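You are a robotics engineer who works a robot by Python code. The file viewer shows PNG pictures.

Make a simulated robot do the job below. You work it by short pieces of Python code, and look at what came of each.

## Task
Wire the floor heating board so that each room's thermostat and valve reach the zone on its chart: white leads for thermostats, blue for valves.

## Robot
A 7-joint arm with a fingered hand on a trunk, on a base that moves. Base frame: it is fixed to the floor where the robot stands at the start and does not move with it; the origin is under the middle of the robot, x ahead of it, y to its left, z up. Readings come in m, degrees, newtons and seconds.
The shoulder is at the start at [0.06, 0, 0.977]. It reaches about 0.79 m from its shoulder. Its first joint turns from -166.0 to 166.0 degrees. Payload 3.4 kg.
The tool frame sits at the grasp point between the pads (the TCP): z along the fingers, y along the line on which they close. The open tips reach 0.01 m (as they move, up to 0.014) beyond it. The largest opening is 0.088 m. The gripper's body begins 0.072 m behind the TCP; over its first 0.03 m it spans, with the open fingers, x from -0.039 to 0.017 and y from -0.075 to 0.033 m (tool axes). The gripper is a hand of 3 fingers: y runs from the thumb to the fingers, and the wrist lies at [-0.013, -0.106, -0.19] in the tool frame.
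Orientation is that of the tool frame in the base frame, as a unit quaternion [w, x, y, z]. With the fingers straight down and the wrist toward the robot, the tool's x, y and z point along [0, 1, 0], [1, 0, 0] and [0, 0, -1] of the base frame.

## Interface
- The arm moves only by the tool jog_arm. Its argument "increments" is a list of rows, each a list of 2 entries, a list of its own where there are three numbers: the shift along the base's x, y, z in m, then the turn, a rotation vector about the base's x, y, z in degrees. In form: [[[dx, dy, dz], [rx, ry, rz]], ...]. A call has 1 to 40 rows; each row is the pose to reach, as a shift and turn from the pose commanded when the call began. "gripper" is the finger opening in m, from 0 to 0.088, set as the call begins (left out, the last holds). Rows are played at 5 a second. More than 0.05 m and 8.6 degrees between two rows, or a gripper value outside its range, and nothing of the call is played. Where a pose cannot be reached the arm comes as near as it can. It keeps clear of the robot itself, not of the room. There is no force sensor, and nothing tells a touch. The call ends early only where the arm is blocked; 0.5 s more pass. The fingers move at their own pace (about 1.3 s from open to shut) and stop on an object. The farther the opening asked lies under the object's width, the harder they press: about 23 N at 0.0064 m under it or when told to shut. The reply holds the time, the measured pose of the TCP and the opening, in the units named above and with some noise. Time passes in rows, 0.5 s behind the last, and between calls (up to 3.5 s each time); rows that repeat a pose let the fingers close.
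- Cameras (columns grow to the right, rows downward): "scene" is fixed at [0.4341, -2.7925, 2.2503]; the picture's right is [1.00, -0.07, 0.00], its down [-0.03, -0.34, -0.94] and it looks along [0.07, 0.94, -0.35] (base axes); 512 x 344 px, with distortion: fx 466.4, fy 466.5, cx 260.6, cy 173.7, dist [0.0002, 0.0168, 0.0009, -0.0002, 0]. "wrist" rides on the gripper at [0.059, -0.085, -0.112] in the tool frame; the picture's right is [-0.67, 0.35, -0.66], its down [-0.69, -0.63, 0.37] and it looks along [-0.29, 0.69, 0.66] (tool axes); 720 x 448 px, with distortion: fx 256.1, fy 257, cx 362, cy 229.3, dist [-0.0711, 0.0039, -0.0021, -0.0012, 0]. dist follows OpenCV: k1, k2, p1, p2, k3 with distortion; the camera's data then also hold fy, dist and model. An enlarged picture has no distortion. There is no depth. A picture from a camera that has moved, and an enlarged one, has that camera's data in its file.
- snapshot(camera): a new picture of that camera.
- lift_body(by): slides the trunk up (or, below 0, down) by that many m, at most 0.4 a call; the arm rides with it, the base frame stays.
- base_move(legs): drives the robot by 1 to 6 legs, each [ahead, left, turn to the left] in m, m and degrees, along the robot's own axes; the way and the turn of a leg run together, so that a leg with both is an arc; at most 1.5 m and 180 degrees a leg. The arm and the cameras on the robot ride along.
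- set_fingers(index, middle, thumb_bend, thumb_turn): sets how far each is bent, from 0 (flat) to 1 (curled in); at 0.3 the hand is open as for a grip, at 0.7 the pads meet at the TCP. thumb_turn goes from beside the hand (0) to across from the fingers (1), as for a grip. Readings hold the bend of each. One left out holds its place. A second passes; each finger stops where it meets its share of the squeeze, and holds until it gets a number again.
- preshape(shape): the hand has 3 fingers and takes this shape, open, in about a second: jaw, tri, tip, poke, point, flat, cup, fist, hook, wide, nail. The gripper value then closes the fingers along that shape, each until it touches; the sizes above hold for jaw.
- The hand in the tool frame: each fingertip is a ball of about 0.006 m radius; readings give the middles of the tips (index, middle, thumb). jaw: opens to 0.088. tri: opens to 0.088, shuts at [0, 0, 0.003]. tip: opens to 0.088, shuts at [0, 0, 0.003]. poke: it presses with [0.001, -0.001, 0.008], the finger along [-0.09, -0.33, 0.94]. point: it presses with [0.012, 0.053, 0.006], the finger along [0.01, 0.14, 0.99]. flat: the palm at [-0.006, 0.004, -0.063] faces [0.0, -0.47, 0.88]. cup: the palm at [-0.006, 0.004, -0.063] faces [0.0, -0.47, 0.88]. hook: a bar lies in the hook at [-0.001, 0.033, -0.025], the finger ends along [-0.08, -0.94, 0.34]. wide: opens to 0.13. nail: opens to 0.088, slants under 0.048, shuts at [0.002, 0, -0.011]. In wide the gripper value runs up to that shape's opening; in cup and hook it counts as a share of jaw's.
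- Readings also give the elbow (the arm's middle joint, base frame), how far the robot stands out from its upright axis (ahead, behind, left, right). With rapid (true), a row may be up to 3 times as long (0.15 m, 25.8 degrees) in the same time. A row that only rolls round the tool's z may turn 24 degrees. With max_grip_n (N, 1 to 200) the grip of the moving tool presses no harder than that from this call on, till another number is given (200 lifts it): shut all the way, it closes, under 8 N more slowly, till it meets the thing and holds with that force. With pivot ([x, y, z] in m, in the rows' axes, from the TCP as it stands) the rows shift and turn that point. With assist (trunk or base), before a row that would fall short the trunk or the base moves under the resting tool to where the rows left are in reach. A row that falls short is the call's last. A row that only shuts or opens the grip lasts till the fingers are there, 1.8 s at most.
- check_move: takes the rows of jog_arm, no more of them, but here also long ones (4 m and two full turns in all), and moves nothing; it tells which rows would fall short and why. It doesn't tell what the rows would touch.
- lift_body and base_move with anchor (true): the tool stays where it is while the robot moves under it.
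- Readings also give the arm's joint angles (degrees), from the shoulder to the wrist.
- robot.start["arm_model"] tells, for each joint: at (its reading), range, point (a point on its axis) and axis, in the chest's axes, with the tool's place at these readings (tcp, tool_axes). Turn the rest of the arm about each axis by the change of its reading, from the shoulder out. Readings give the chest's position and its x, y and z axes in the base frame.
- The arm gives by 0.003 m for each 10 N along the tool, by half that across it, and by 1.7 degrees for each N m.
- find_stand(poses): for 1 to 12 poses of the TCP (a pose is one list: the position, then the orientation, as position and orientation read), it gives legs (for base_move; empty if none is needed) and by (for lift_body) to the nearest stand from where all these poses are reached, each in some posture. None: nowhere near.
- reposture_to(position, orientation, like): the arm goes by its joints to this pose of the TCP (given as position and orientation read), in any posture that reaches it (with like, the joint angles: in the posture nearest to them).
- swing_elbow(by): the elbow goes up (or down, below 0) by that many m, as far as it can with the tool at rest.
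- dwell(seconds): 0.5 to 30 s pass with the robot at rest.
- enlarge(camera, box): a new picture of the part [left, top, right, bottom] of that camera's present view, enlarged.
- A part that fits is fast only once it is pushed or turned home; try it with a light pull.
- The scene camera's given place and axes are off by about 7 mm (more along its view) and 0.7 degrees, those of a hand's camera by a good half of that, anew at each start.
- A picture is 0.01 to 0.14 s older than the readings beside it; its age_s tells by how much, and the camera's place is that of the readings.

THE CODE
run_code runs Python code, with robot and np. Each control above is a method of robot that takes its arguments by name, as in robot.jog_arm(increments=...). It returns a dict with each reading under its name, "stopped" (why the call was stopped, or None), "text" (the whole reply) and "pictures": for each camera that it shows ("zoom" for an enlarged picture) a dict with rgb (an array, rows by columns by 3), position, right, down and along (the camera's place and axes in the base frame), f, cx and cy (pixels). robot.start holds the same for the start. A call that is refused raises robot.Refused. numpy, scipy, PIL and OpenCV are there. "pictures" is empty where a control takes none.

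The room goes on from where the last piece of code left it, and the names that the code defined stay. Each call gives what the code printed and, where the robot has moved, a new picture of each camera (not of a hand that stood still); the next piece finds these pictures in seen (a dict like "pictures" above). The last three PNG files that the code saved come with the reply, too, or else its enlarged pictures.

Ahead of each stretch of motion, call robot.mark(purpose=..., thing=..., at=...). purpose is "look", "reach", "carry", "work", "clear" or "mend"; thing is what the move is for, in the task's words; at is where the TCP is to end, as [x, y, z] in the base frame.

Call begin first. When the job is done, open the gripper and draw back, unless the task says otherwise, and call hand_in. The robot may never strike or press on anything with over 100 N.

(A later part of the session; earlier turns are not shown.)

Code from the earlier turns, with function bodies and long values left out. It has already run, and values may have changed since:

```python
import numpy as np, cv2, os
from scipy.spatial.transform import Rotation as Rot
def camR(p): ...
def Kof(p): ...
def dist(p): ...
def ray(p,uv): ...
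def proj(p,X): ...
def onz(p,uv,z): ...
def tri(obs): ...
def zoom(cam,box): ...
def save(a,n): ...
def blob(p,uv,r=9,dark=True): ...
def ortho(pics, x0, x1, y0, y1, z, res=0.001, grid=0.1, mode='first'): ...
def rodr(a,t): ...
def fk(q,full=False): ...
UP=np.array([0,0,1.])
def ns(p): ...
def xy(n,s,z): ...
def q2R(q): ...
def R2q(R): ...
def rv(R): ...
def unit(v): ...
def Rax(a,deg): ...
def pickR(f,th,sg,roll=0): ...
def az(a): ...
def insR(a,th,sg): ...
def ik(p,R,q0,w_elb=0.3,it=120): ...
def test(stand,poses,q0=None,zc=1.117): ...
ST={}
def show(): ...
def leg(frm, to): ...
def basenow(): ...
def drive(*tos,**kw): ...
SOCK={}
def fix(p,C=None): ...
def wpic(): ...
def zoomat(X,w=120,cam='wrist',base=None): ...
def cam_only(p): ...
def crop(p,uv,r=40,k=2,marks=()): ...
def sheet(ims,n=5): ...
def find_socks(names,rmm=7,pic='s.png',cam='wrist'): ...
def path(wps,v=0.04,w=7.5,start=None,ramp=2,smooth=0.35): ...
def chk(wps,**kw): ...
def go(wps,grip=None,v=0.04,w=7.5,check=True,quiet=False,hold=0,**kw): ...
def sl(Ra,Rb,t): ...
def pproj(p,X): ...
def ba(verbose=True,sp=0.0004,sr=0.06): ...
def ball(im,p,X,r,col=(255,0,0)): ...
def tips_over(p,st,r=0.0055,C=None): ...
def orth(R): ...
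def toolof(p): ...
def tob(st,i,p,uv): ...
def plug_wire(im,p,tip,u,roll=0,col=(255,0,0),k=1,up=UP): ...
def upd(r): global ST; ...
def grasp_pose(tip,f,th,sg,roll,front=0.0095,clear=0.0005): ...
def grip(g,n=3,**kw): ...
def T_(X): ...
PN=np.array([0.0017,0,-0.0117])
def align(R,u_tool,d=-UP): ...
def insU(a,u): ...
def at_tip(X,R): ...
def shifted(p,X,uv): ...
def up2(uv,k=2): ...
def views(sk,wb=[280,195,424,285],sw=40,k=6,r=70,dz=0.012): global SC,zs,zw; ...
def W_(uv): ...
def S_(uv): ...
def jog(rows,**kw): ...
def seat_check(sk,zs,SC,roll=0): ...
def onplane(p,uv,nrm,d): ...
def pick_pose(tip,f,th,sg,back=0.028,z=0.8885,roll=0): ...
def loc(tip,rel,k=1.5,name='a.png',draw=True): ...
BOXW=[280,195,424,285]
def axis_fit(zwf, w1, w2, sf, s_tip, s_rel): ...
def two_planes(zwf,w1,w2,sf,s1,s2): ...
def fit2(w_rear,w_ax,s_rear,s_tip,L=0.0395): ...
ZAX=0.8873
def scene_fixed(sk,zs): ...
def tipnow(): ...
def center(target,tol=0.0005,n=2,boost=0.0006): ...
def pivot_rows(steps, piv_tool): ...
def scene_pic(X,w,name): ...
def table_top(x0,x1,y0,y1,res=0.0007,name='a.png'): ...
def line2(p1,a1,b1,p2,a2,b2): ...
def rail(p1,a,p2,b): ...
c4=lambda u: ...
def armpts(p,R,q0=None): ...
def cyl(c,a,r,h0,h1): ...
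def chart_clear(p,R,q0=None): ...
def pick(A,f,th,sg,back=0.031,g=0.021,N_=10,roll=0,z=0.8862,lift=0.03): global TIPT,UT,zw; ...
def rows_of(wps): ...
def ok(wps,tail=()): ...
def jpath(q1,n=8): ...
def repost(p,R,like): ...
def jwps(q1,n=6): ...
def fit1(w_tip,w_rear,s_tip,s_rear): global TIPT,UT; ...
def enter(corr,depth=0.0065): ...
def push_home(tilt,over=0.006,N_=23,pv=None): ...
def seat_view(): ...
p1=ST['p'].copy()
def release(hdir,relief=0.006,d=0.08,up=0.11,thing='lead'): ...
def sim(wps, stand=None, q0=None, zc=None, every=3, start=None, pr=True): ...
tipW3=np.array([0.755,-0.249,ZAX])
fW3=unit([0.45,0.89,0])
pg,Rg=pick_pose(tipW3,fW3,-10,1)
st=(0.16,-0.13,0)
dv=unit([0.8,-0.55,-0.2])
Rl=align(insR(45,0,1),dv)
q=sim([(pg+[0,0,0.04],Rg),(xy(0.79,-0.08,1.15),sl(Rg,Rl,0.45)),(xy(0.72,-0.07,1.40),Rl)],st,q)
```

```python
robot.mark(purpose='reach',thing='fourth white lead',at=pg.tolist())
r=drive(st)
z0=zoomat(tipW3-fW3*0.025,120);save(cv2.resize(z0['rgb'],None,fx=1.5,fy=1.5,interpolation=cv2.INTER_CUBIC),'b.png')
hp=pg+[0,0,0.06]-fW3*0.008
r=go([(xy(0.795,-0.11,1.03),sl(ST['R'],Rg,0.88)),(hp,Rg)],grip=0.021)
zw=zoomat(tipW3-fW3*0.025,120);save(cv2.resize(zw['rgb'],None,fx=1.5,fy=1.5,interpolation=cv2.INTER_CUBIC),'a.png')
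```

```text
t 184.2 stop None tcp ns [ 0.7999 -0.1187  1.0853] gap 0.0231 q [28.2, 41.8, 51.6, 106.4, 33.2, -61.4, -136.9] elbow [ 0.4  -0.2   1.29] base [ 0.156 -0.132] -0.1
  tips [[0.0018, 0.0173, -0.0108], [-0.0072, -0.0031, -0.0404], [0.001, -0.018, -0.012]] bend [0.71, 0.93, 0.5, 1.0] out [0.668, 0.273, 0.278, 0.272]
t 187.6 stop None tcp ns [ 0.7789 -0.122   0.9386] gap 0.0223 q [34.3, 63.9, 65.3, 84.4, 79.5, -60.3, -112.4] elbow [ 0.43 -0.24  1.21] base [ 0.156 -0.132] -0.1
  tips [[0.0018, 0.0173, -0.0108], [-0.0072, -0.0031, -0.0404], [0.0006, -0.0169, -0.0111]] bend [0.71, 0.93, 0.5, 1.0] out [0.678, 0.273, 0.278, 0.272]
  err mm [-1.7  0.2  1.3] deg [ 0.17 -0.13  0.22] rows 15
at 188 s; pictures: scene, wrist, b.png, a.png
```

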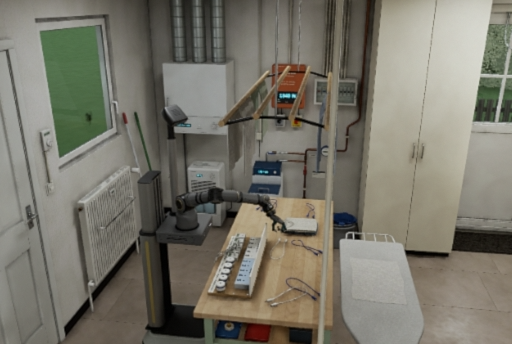

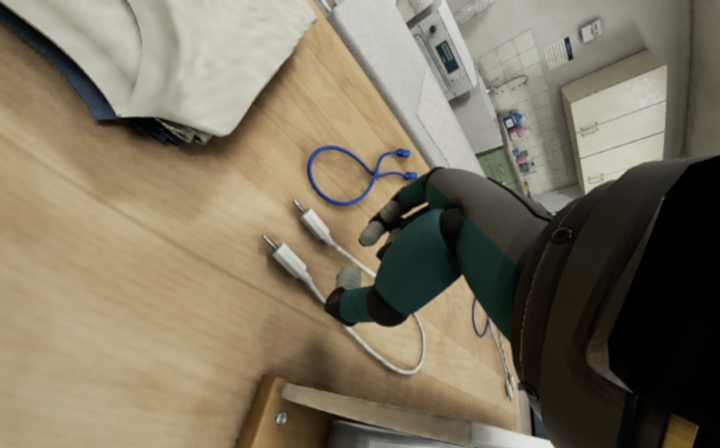

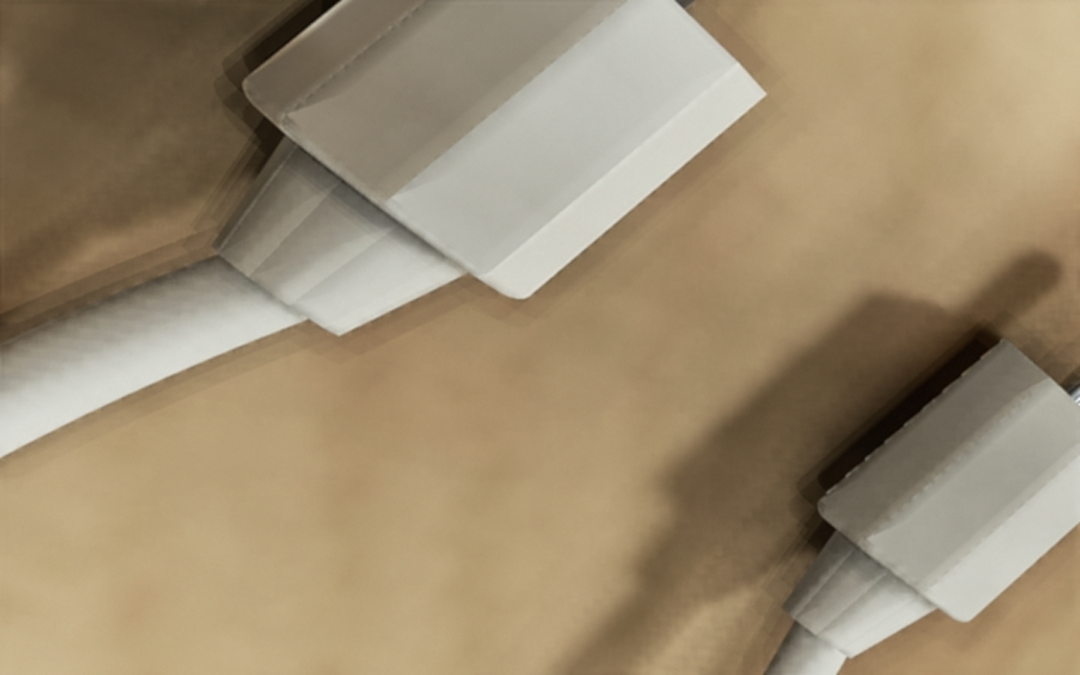

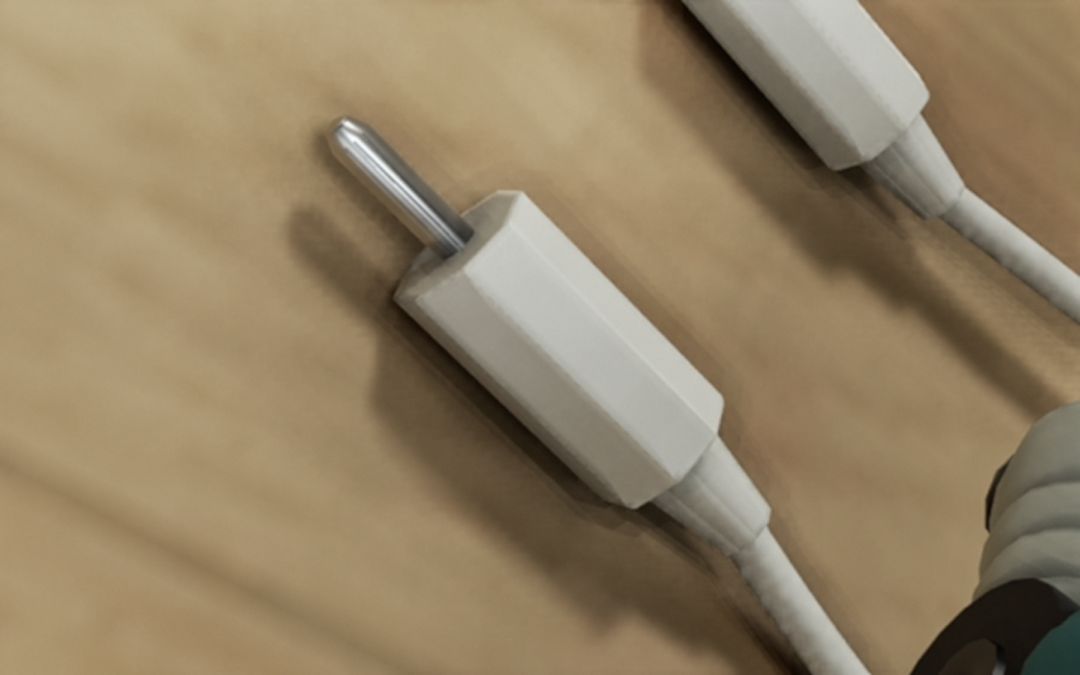

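```python
A,f=loc((337,124),(746,535),name='c.png')
for th in(-10,-5,0,5):
    pg,Rg=pick_pose(A,f,th,1,0.032,0.8862);print(th,end=' ');chart_clear(pg,Rg)
```

```text
tip [ 0.7895 -0.0842  0.8873] len 49.7 f [0.2287 0.9735 0.    ]
-10 q [  31.   70.   59.   83.   73.  -55. -108.] err 0.0 clear mm {'drum': 51, 'link7': 6, 'fore': 60, 'cam': 96}
-5 q [  34.   70.   61.   85.   73.  -52. -106.] err 0.0 clear mm {'drum': 43, 'link7': 0, 'fore': 60, 'cam': 87}
0 q [  38.   71.   62.   86.   73.  -48. -105.] err 0.0 clear mm {'drum': 36, 'link7': 0, 'fore': 62, 'cam': 78}
5 q [  41.   72.   63.   88.   73.  -44. -104.] err 0.0 clear mm {'drum': 31, 'link7': 0, 'fore': 63, 'cam': 68}
at 188 s; pictures: c.png
```

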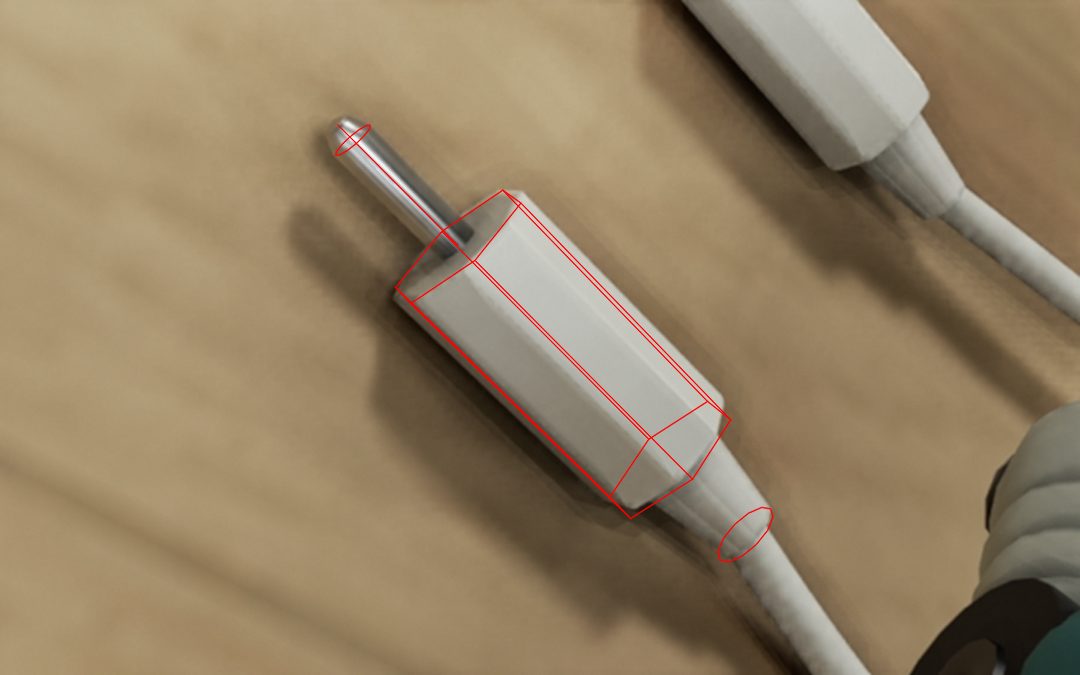

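```python
for yaw,th in((12,3),(16,3),(20,5),(16,0)):
    f2=Rax(UP,-yaw)@f;c=A-f*0.032;pg,Rg=pick_pose(c+f2*0.032,f2,th,1,0.032,0.8862);print(yaw,th,end=' ');chart_clear(pg,Rg)
```

```text
12 3 q [ 35.  71.  61.  86.  72. -53. -91.] err 0.0 clear mm {'drum': 42, 'link7': 0, 'fore': 61, 'cam': 88}
16 3 q [ 34.  71.  61.  85.  72. -56. -88.] err 0.0 clear mm {'drum': 45, 'link7': 0, 'fore': 60, 'cam': 93}
20 5 q [ 34.  71.  61.  85.  72. -57. -83.] err 0.0 clear mm {'drum': 46, 'link7': 0, 'fore': 60, 'cam': 94}
16 0 q [ 32.  71.  60.  83.  74. -58. -90.] err 0.0 clear mm {'drum': 50, 'link7': 2, 'fore': 59, 'cam': 99}
at 188 s; pictures: none, as the robot has not moved
```

```python
pick(A,f,-11,1,back=0.031,N_=8)
imA=zw['rgb']
robot.mark(purpose='carry',thing='fourth white lead',at=(SOCK['T2']+[0,0,0.02]).tolist())
P0=ST['p']+ST['R']@PN;R1=pickR(f,13,1);Rm=sl(ST['R'],R1,0.35)
wp=[(P0+xy(-0.006,0.034,0.0003)-Rm@PN,Rm),(P0+xy(-0.018,0.066,0.0)-R1@PN,R1)]
for p_,R_ in wp: chart_clear(p_,R_)
```

```text
t 189.3 stop None tcp ns [ 0.784  -0.1189  0.8768] gap 0.0226 q [29.7, 69.9, 58.8, 81.7, 73.5, -56.6, -108.1] elbow [ 0.45 -0.23  1.18] base [ 0.156 -0.132] -0.1
  tips [[0.0018, 0.0173, -0.0108], [-0.0072, -0.0031, -0.0404], [0.0014, -0.0167, -0.0121]] bend [0.71, 0.93, 0.5, 1.0] out [0.683, 0.273, 0.278, 0.272]
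  err mm [ 2.4 -0.7  1.8] deg [-0.16  0.03 -0.32] rows 6
pinch z 0.8879720645248754
t 191.0 stop None tcp ns [ 0.7838 -0.1189  0.8766] gap 0.0097 q [29.7, 69.9, 58.8, 81.7, 73.5, -56.6, -108.0] elbow [ 0.45 -0.23  1.18] base [ 0.156 -0.132] -0.1
  tips [[0.003, 0.0085, -0.0114], [-0.0063, -0.0034, -0.0467], [0.0022, -0.0119, -0.012]] bend [0.74, 0.98, 0.5, 1.0] out [0.677, 0.273, 0.278, 0.272]
pinch z 0.8877472324758626
q [  31.   70.   61.   86.   73.  -52. -102.] err 0.0 clear mm {'drum': 63, 'link7': 23, 'fore': 69, 'cam': 118}
q [ 38.  71.  64.  93.  69. -42. -90.] err 0.0 clear mm {'drum': 54, 'link7': 25, 'fore': 72, 'cam': 121}
at 191 s; pictures: scene, wrist, a.png, b.png
```

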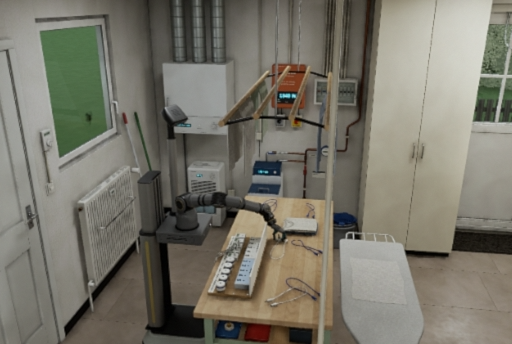

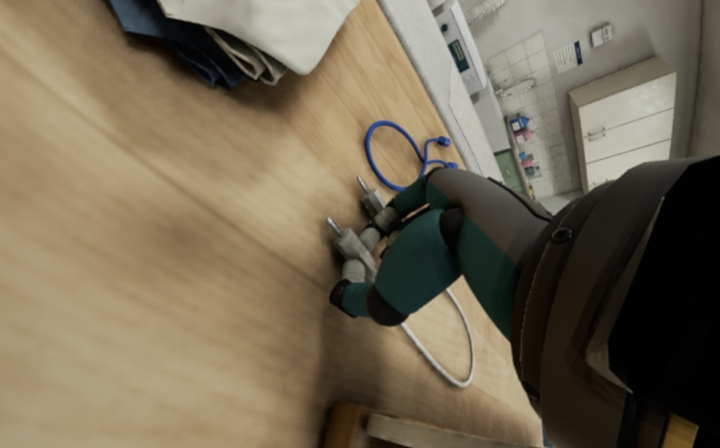

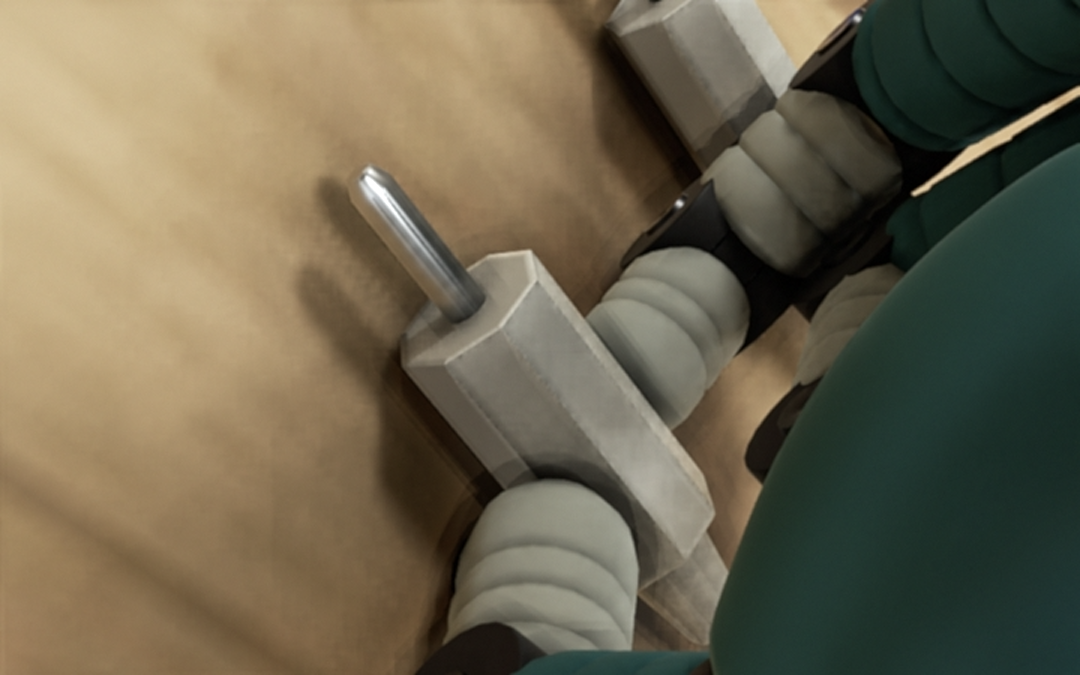

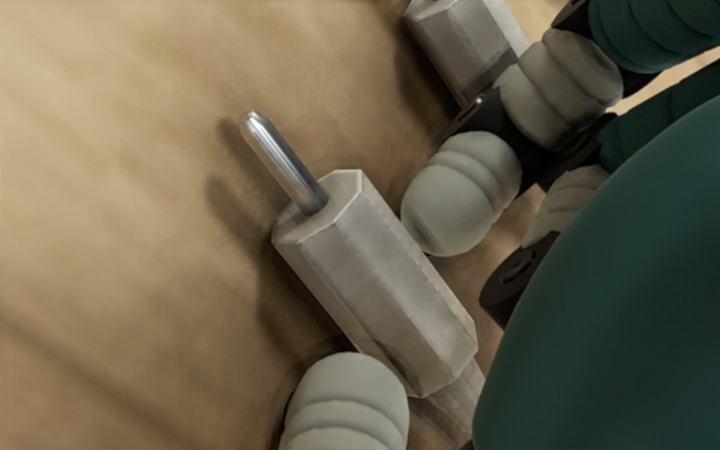

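```python
r=go(wp,v=0.02,w=5)
zw=zoom('wrist',BOXW);save(np.vstack([imA,zw['rgb']]),'a.png');print((ST['p']+ST['R']@PN)[2])
```

```text
t 193.0 stop None tcp ns [ 0.7664 -0.0476  0.8753] gap 0.0087 q [38.7, 71.9, 65.3, 93.8, 68.2, -42.4, -90.8] elbow [ 0.43 -0.26  1.18] base [ 0.156 -0.132] -0.1
  tips [[0.003, 0.0085, -0.0114], [-0.0072, -0.0017, -0.0464], [0.0012, -0.0109, -0.0122]] bend [0.74, 0.98, 0.5, 1.0] out [0.655, 0.273, 0.278, 0.272]
  err mm [-0.6  0.5 -0.6] deg [ 0.01 -0.09  0.05] rows 7
0.8871268038256771
at 193 s; pictures: scene, wrist, a.png
```

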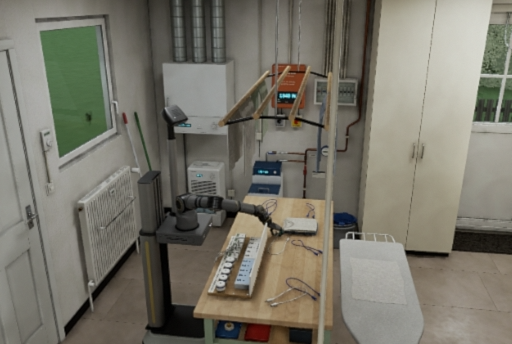

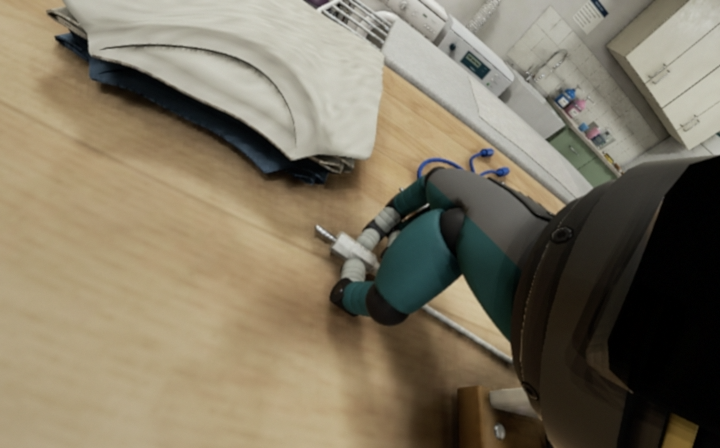

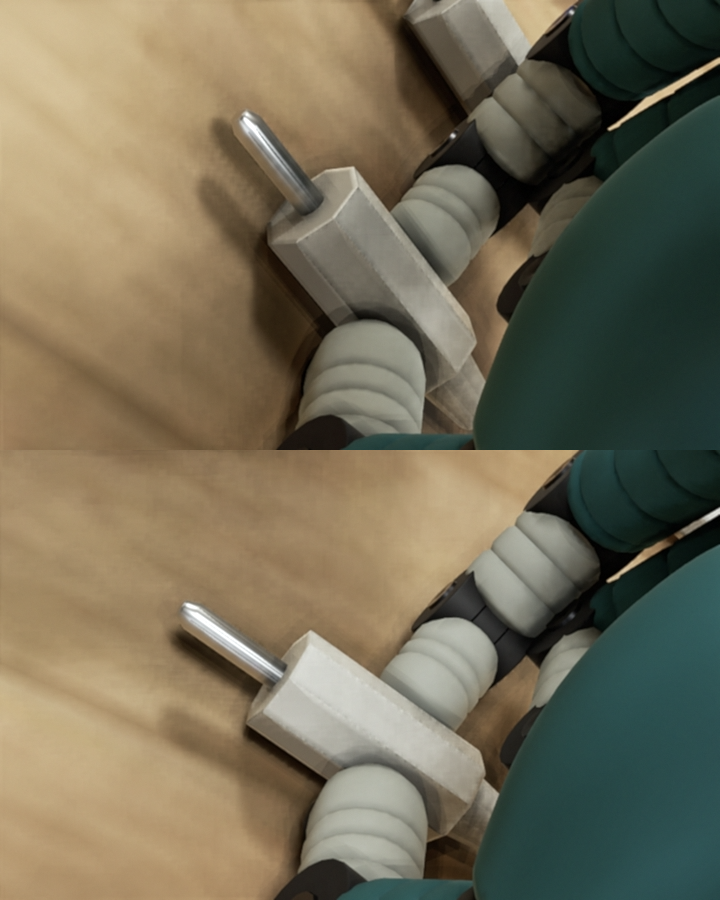

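```python
sk=SOCK['T2'];R0_=ST['R'];p0=ST['p'].copy()
UT=unit([0.98,0.02,0.17]);TIPT=PN+UT*0.031
r=go([(p0+[0,0,0.04],R0_),(xy(0.77,-0.05,1.14),sl(R0_,Rl,0.5)),(xy(0.69,-0.06,1.42),Rl)],grip=0.0,max_grip_n=11)
s=scene_pic(xy(0.69,-0.06,1.22),170,'c.png')
if abs(ST['p'][2]-1.42)<0.02:
    r=drive((-0.14,-0.18,0))
    Ri=insU(52,unit([0.99,0.03,0.10]));Rm=sl(ST['R'],Ri,0.55)
    wp=[(xy(0.42,-0.19,1.22),sl(ST['R'],Ri,0.3)),(at_tip(xy(0.49,-0.205,1.02),Rm),Rm),(at_tip(sk+[0,0,0.018],Ri),Ri)]
    r=go(wp,v=0.035,hold=2);views(sk,dz=0.026)
```

```text
t 198.1 stop None tcp ns [ 0.6895 -0.0607  1.4179] gap 0.0076 q [44.6, -12.6, 63.3, 109.1, 44.7, -51.5, -105.7] elbow [ 0.2  -0.08  1.37] base [ 0.156 -0.132] -0.1
  tips [[0.0026, 0.0077, -0.0109], [-0.007, -0.0017, -0.0481], [0.0034, -0.0119, -0.012]] bend [0.75, 1.0, 0.5, 1.0] out [0.548, 0.273, 0.278, 0.272]
  err mm [-0.5 -0.7 -2.1] deg [ 0.14 -0.23 -0.26] rows 19
t 200.8 stop None tcp ns [ 0.3877 -0.107   1.418 ] gap 0.0065 q [44.6, -12.6, 63.4, 109.1, 44.6, -51.5, -105.8] elbow [-0.09 -0.12  1.37] base [-0.149 -0.176] -0.3
  tips [[0.0036, 0.0081, -0.0096], [-0.007, -0.0017, -0.0481], [0.0017, -0.0126, -0.0114]] bend [0.74, 1.0, 0.5, 1.0] out [0.549, 0.271, 0.275, 0.276]
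t 205.6 stop None tcp ns [ 0.5699 -0.2213  0.9738] gap 0.0065 q [21.1, 63.9, 36.6, 84.0, 15.8, -55.1, -129.1] elbow [ 0.15 -0.25  1.2 ] base [-0.149 -0.176] -0.3
  tips [[0.002, 0.0085, -0.0106], [-0.0068, -0.0028, -0.0498], [0.0017, -0.0126, -0.0114]] bend [0.74, 1.0, 0.5, 1.0] out [0.736, 0.271, 0.275, 0.276]
  err mm [ 0.  -0.2  0.4] deg [0.09 0.23 0.09] rows 19
sock in wrist pic [108.5447  36.9707] in scene pic [423.8828 722.7424]
at 206 s; pictures: scene, wrist, c.png, a.png, b.png
```

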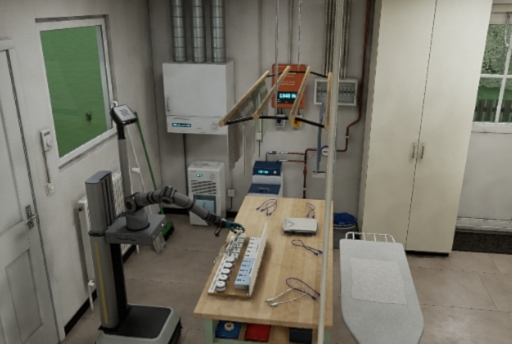

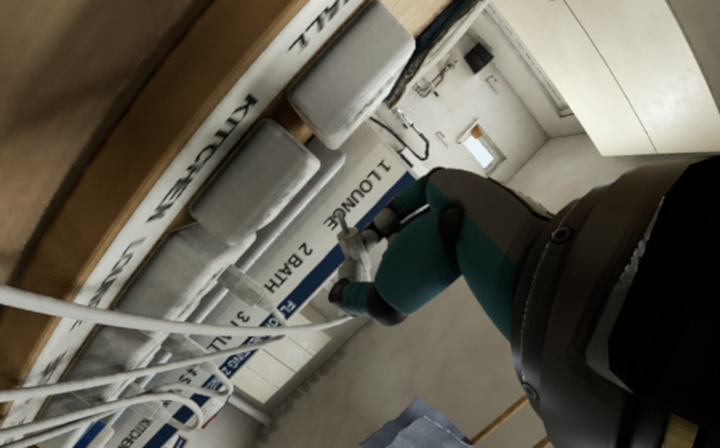

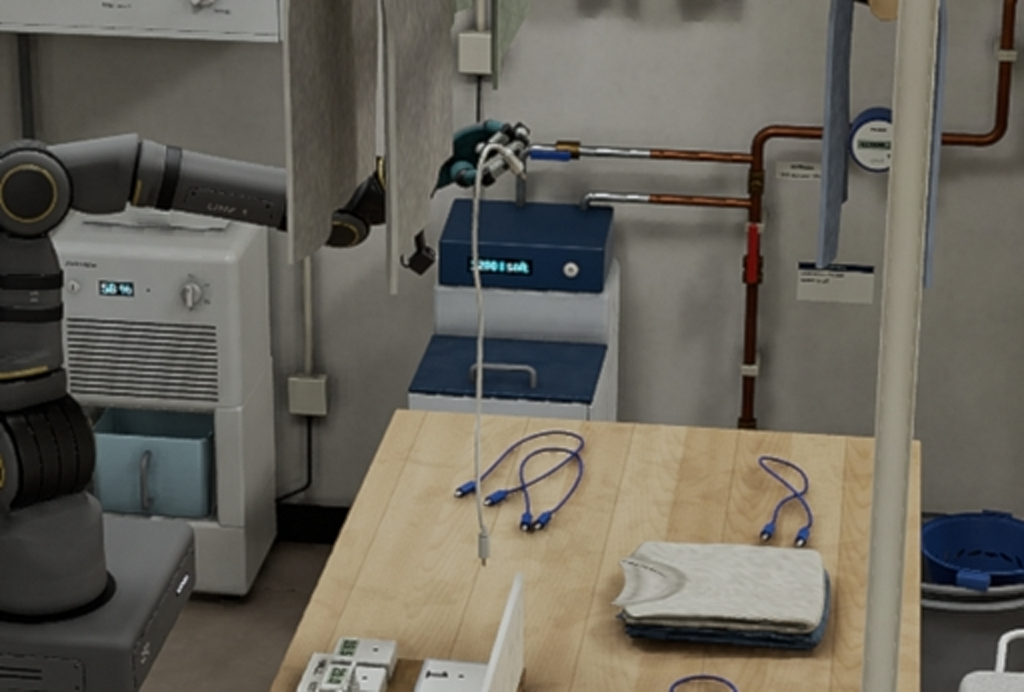

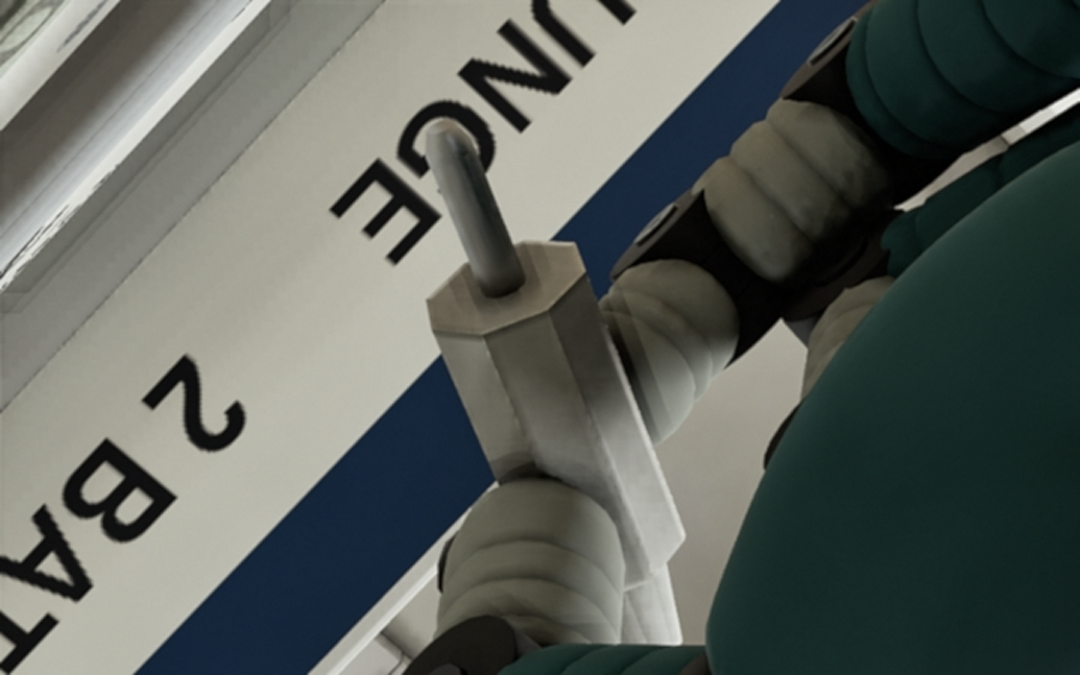

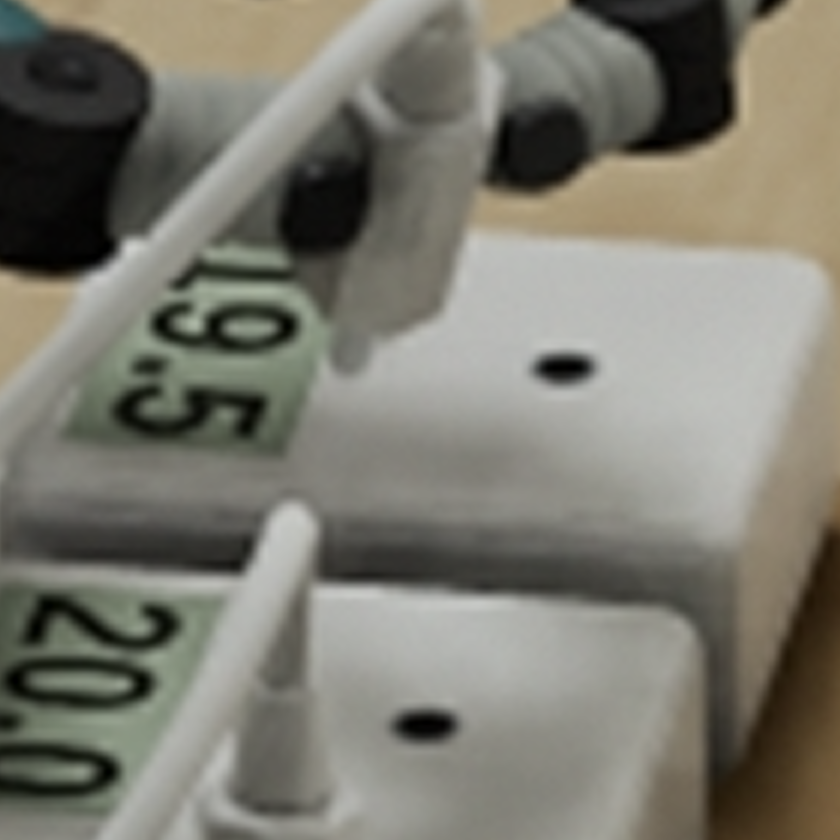

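```python
T,u=fit1((442,126),(615,545),(348,372),(428,90))
print(np.degrees(np.arccos(-u[2])),np.array(S_((425,724)))-proj(fix(zs),sk)[0])
s=scene_pic(ST['p']+[-0.04,0,-0.02],80,'c.png')
```

```text
e 0.37 0.59 len 39.2 u ns [-0.248   0.4308 -0.8677] u tool [ 0.9112  0.0993 -0.3998] tip tool [ 29.9   2.3 -22.5] tip-sock [-8.5 13.3 22.3] rear tool [-5.8 -1.5 -6.8]
29.80633531397277 [0.1862 0.2096]
at 209 s; pictures: a.png, c.png
```

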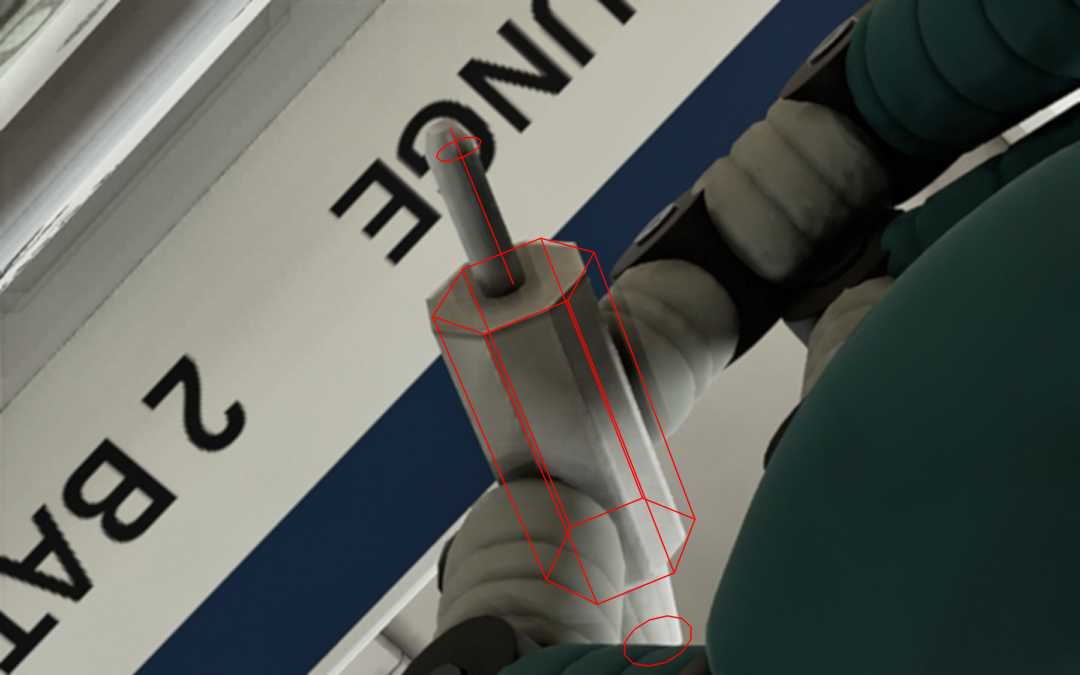

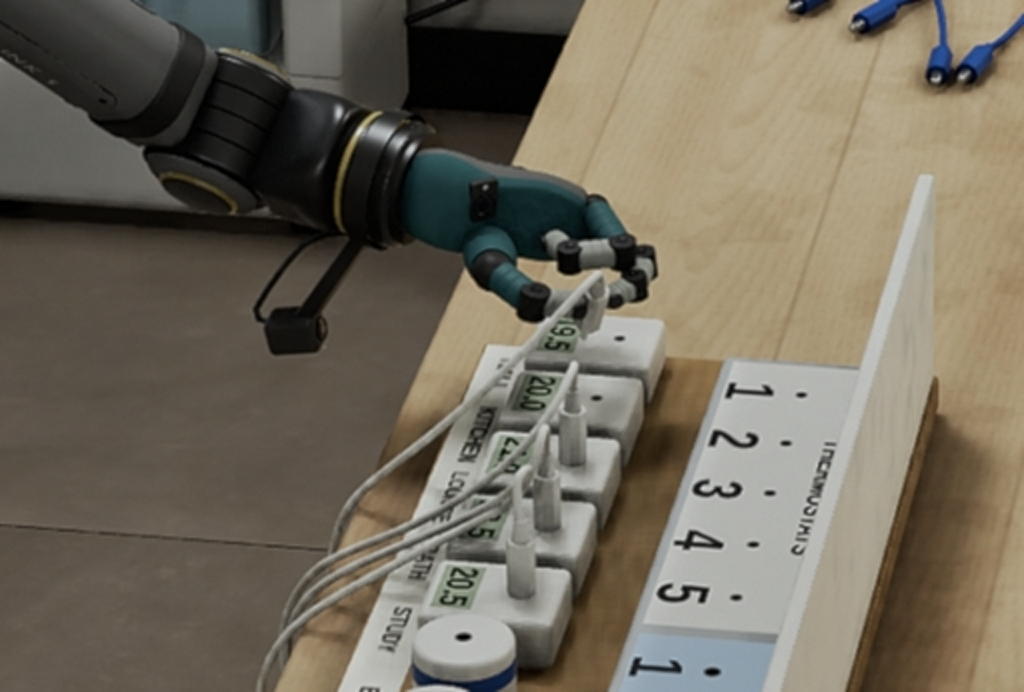

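```python
Ri=sl(ST['R'],align(ST['R'],UT),0.33)
def ballc(): return tipnow()-0.0017*(ST['R']@UT)
TB=TIPT-0.0017*UT
r=go([(sk+[0,0,0.014]-Ri@TB,Ri),(sk+[0,0,0.0047]-Ri@TB,Ri)],v=0.007,w=3)
print('ball-sock',(ns(ballc()-sk)*1000).round(1));views(sk,dz=0.015)
```

```text
t 213.7 stop None tcp ns [ 0.5763 -0.2288  0.9591] gap 0.0065 q [17.3, 70.5, 31.2, 78.2, 8.2, -61.8, -128.6] elbow [ 0.16 -0.24  1.17] base [-0.149 -0.176] -0.3
  tips [[0.002, 0.0085, -0.0106], [-0.0068, -0.0028, -0.0498], [0.0017, -0.0126, -0.0114]] bend [0.74, 1.0, 0.5, 1.0] out [0.743, 0.271, 0.275, 0.276]
  err mm [0.9 0.9 0.6] deg [-0.2  -0.26 -0.15] rows 7
ball-sock [1.1 0.9 5.2]
sock in wrist pic [402.0094 103.9795] in scene pic [423.8828 590.1424]
at 214 s; pictures: scene, wrist, a.png, b.png
```

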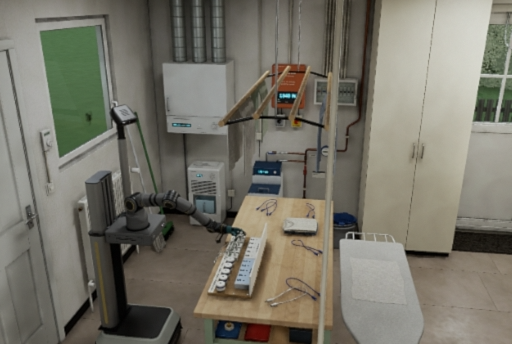

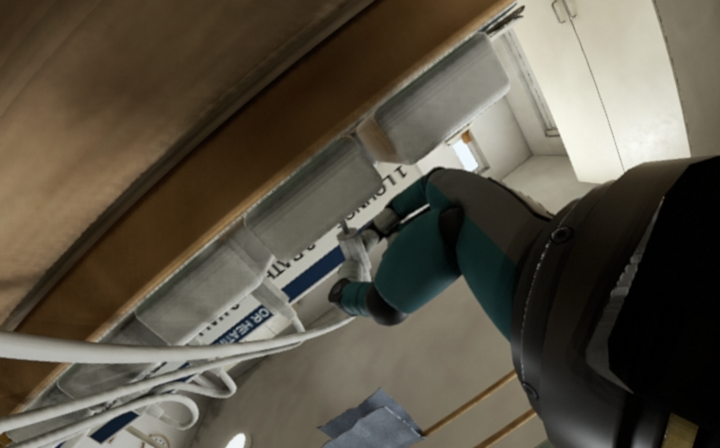

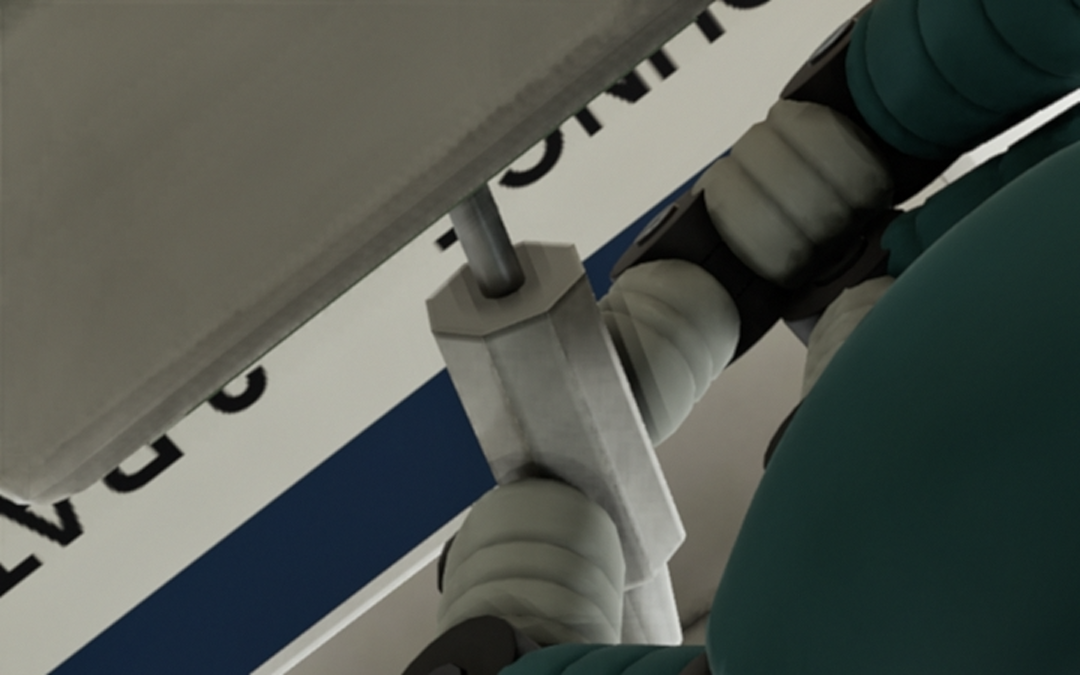

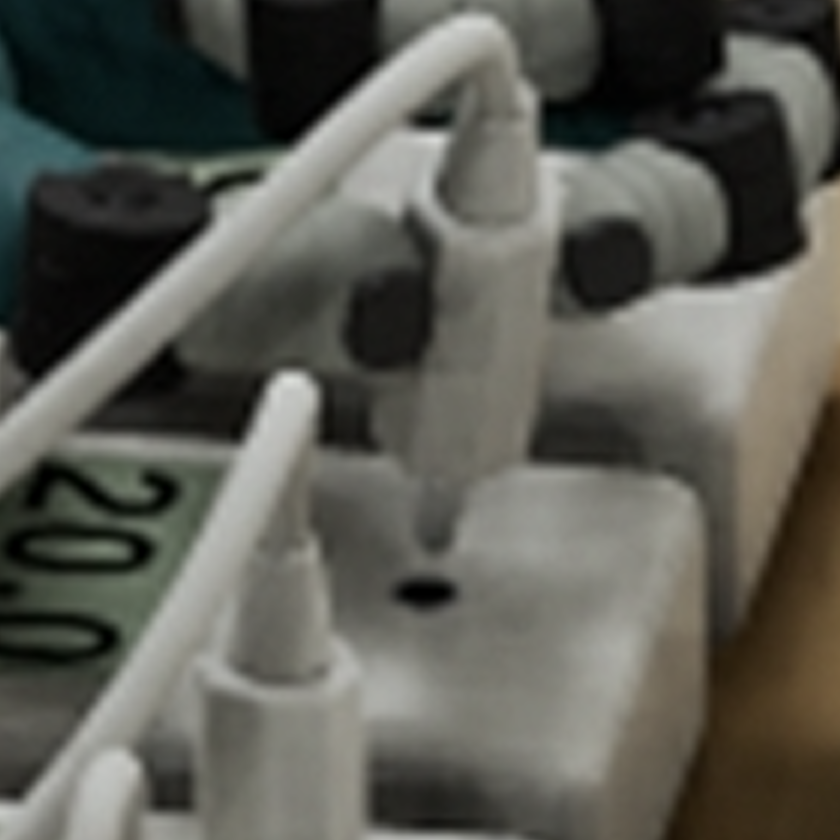

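```python
T,u=fit1((442,126),(612,543),(433,553),(487,205))
print('ball-sock',(ns(ballc()-sk)*1000).round(1))
robot.mark(purpose='work',thing='white lead into the Kitchen thermostat',at=(sk+[0,0,0.014]).tolist())
pv=np.array([0.002,-0.0015,-0.0105])
b=ballc()-sk;P=ST['p']+ST['R']@pv;L=(ballc()-P)@u;c=-b*[1,1,0];off=-u*L*[1,1,0]
yax=unit(ST['R'][:,1]*[1,1,0]);yax*=np.sign(np.cross(yax,ST['R']@[0,0,-1])[2]);print('off',ns(off)*1e3,L)
z0=-b[2]
steps=[(c*1.3+[0,0,z0*0.5],yax*0),(c*1.2+[0,0,z0-0.0008],yax*0),(c*1.2+[0,0,z0-0.0015],yax*0),(c-off*0.3+[0,0,z0-0.001],yax*2),(c-off*0.6+[0,0,z0-0.001],yax*5),(c-off*0.85+[0,0,z0-0.0015],yax*8),(c-off+[0,0,z0-0.003],yax*10)]
r=upd(robot.jog_arm(increments=pivot_rows(steps,pv)));show();print('pinch-sock',(ns(ST['p']+ST['R']@pv-sk)*1e3).round(1));seat_view()
```

```text
e 0.14 0.09 len 39.0 u ns [-0.1692  0.2939 -0.9407] u tool [ 0.9105  0.0955 -0.4023] tip tool [ 30.6   1.7 -22.6] tip-sock [0.2 1.1 3. ] rear tool [-4.8 -2.  -7. ]
ball-sock [0.5 0.6 4.6]
off [ 5.0011 -8.6879  0.    ] 0.029558966914119543
t 215.7 stop None tcp ns [ 0.5696 -0.2225  0.9501] gap 0.006 q [20.2, 67.9, 35.6, 81.6, 14.1, -55.7, -128.8] elbow [ 0.16 -0.25  1.19] base [-0.149 -0.176] -0.3
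  tips [[0.002, 0.0085, -0.0106], [-0.0068, -0.0028, -0.0498], [0.0011, -0.012, -0.0108]] bend [0.74, 1.0, 0.5, 1.0] out [0.736, 0.271, 0.275, 0.276]
pinch-sock [-1.9 -1.3 25.3]
sock in wrist pic [359.763  234.5933] in scene pic [423.8828 629.1424]
at 216 s; pictures: scene, wrist, a.png, b.png
```

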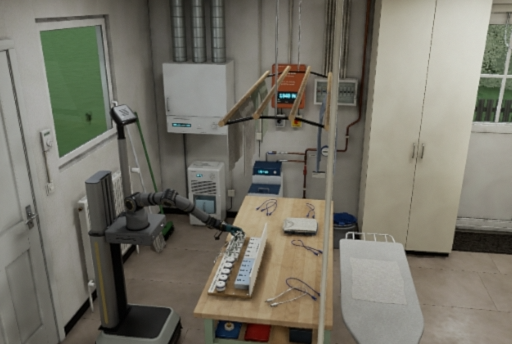

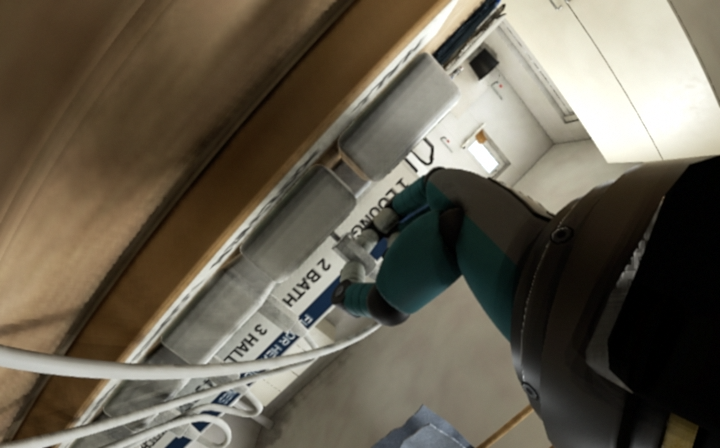

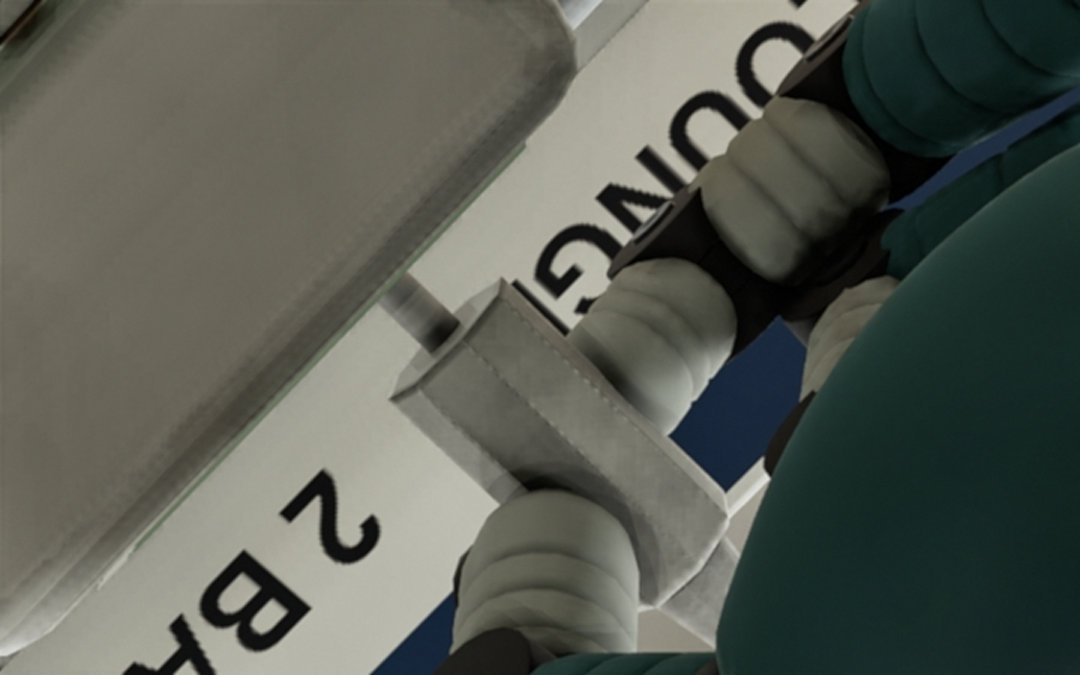

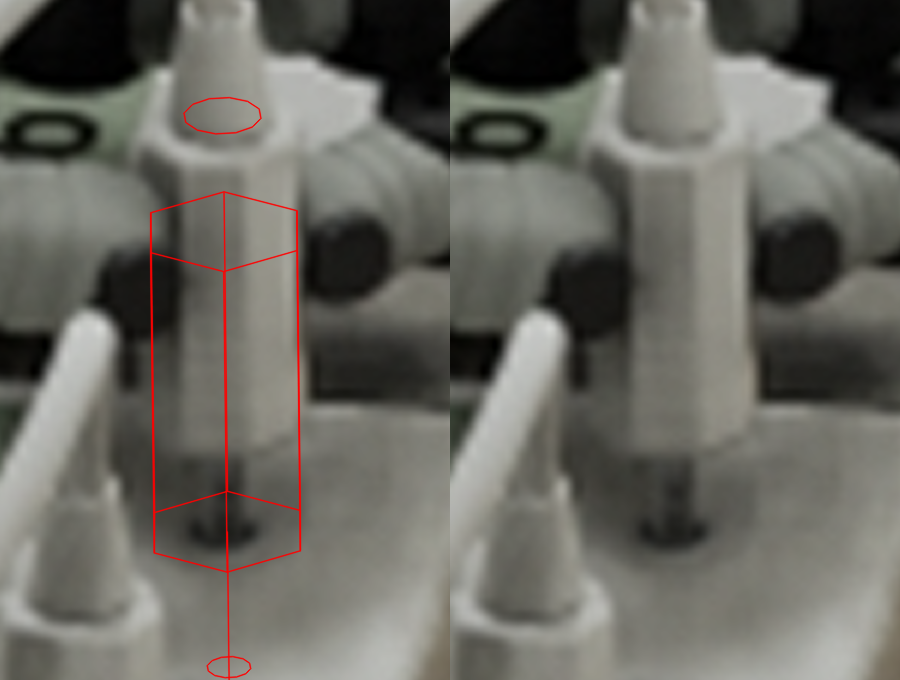

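```python
import inspect
print({k:(ns(v)).round(4).tolist() for k,v in SOCK.items()})
print(PN)
```

```text
{'T1': [0.5643, -0.1547, 0.924], 'V1': [0.5494, -0.4547, 0.9379], 'ZT1': [0.6587, -0.2086, 0.9301], 'ZV1': [0.6562, -0.4546, 0.9301], 'T2': [0.5637, -0.2137, 0.9239], 'V2': [0.5488, -0.5138, 0.9378], 'ZT2': [0.6582, -0.2546, 0.9301], 'ZV2': [0.6558, -0.5006, 0.9301], 'T3': [0.5631, -0.2727, 0.9239], 'V3': [0.5483, -0.5729, 0.9378], 'ZT3': [0.6578, -0.3006, 0.9301], 'ZV3': [0.6554, -0.5466, 0.9301], 'T4': [0.5625, -0.3317, 0.9239], 'V4': [0.5477, -0.632, 0.9378], 'ZT4': [0.6573, -0.3466, 0.9301], 'ZV4': [0.655, -0.5926, 0.9301], 'T5': [0.5619, -0.3907, 0.9239], 'V5': [0.5472, -0.6912, 0.9379], 'ZT5': [0.6569, -0.3926, 0.9301], 'ZV5': [0.6545, -0.6387, 0.9301]}
[ 0.0017  0.     -0.0117]
at 216 s; pictures: none, as the robot has not moved
```

```python
views(sk,dz=0.018)
save(robot.snapshot(camera='scene')['pictures']['scene']['rgb'],'c.png')
show()
```

```text
sock in wrist pic [357.2093 237.1869] in scene pic [423.8828 629.1424]
t 215.7 stop None tcp ns [ 0.5696 -0.2225  0.9501] gap 0.006 q [20.2, 67.9, 35.6, 81.6, 14.1, -55.7, -128.8] elbow [ 0.16 -0.25  1.19] base [-0.149 -0.176] -0.3
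  tips [[0.002, 0.0085, -0.0106], [-0.0068, -0.0028, -0.0498], [0.0011, -0.012, -0.0108]] bend [0.74, 1.0, 0.5, 1.0] out [0.736, 0.271, 0.275, 0.276]
at 216 s; pictures: a.png, b.png, c.png
```

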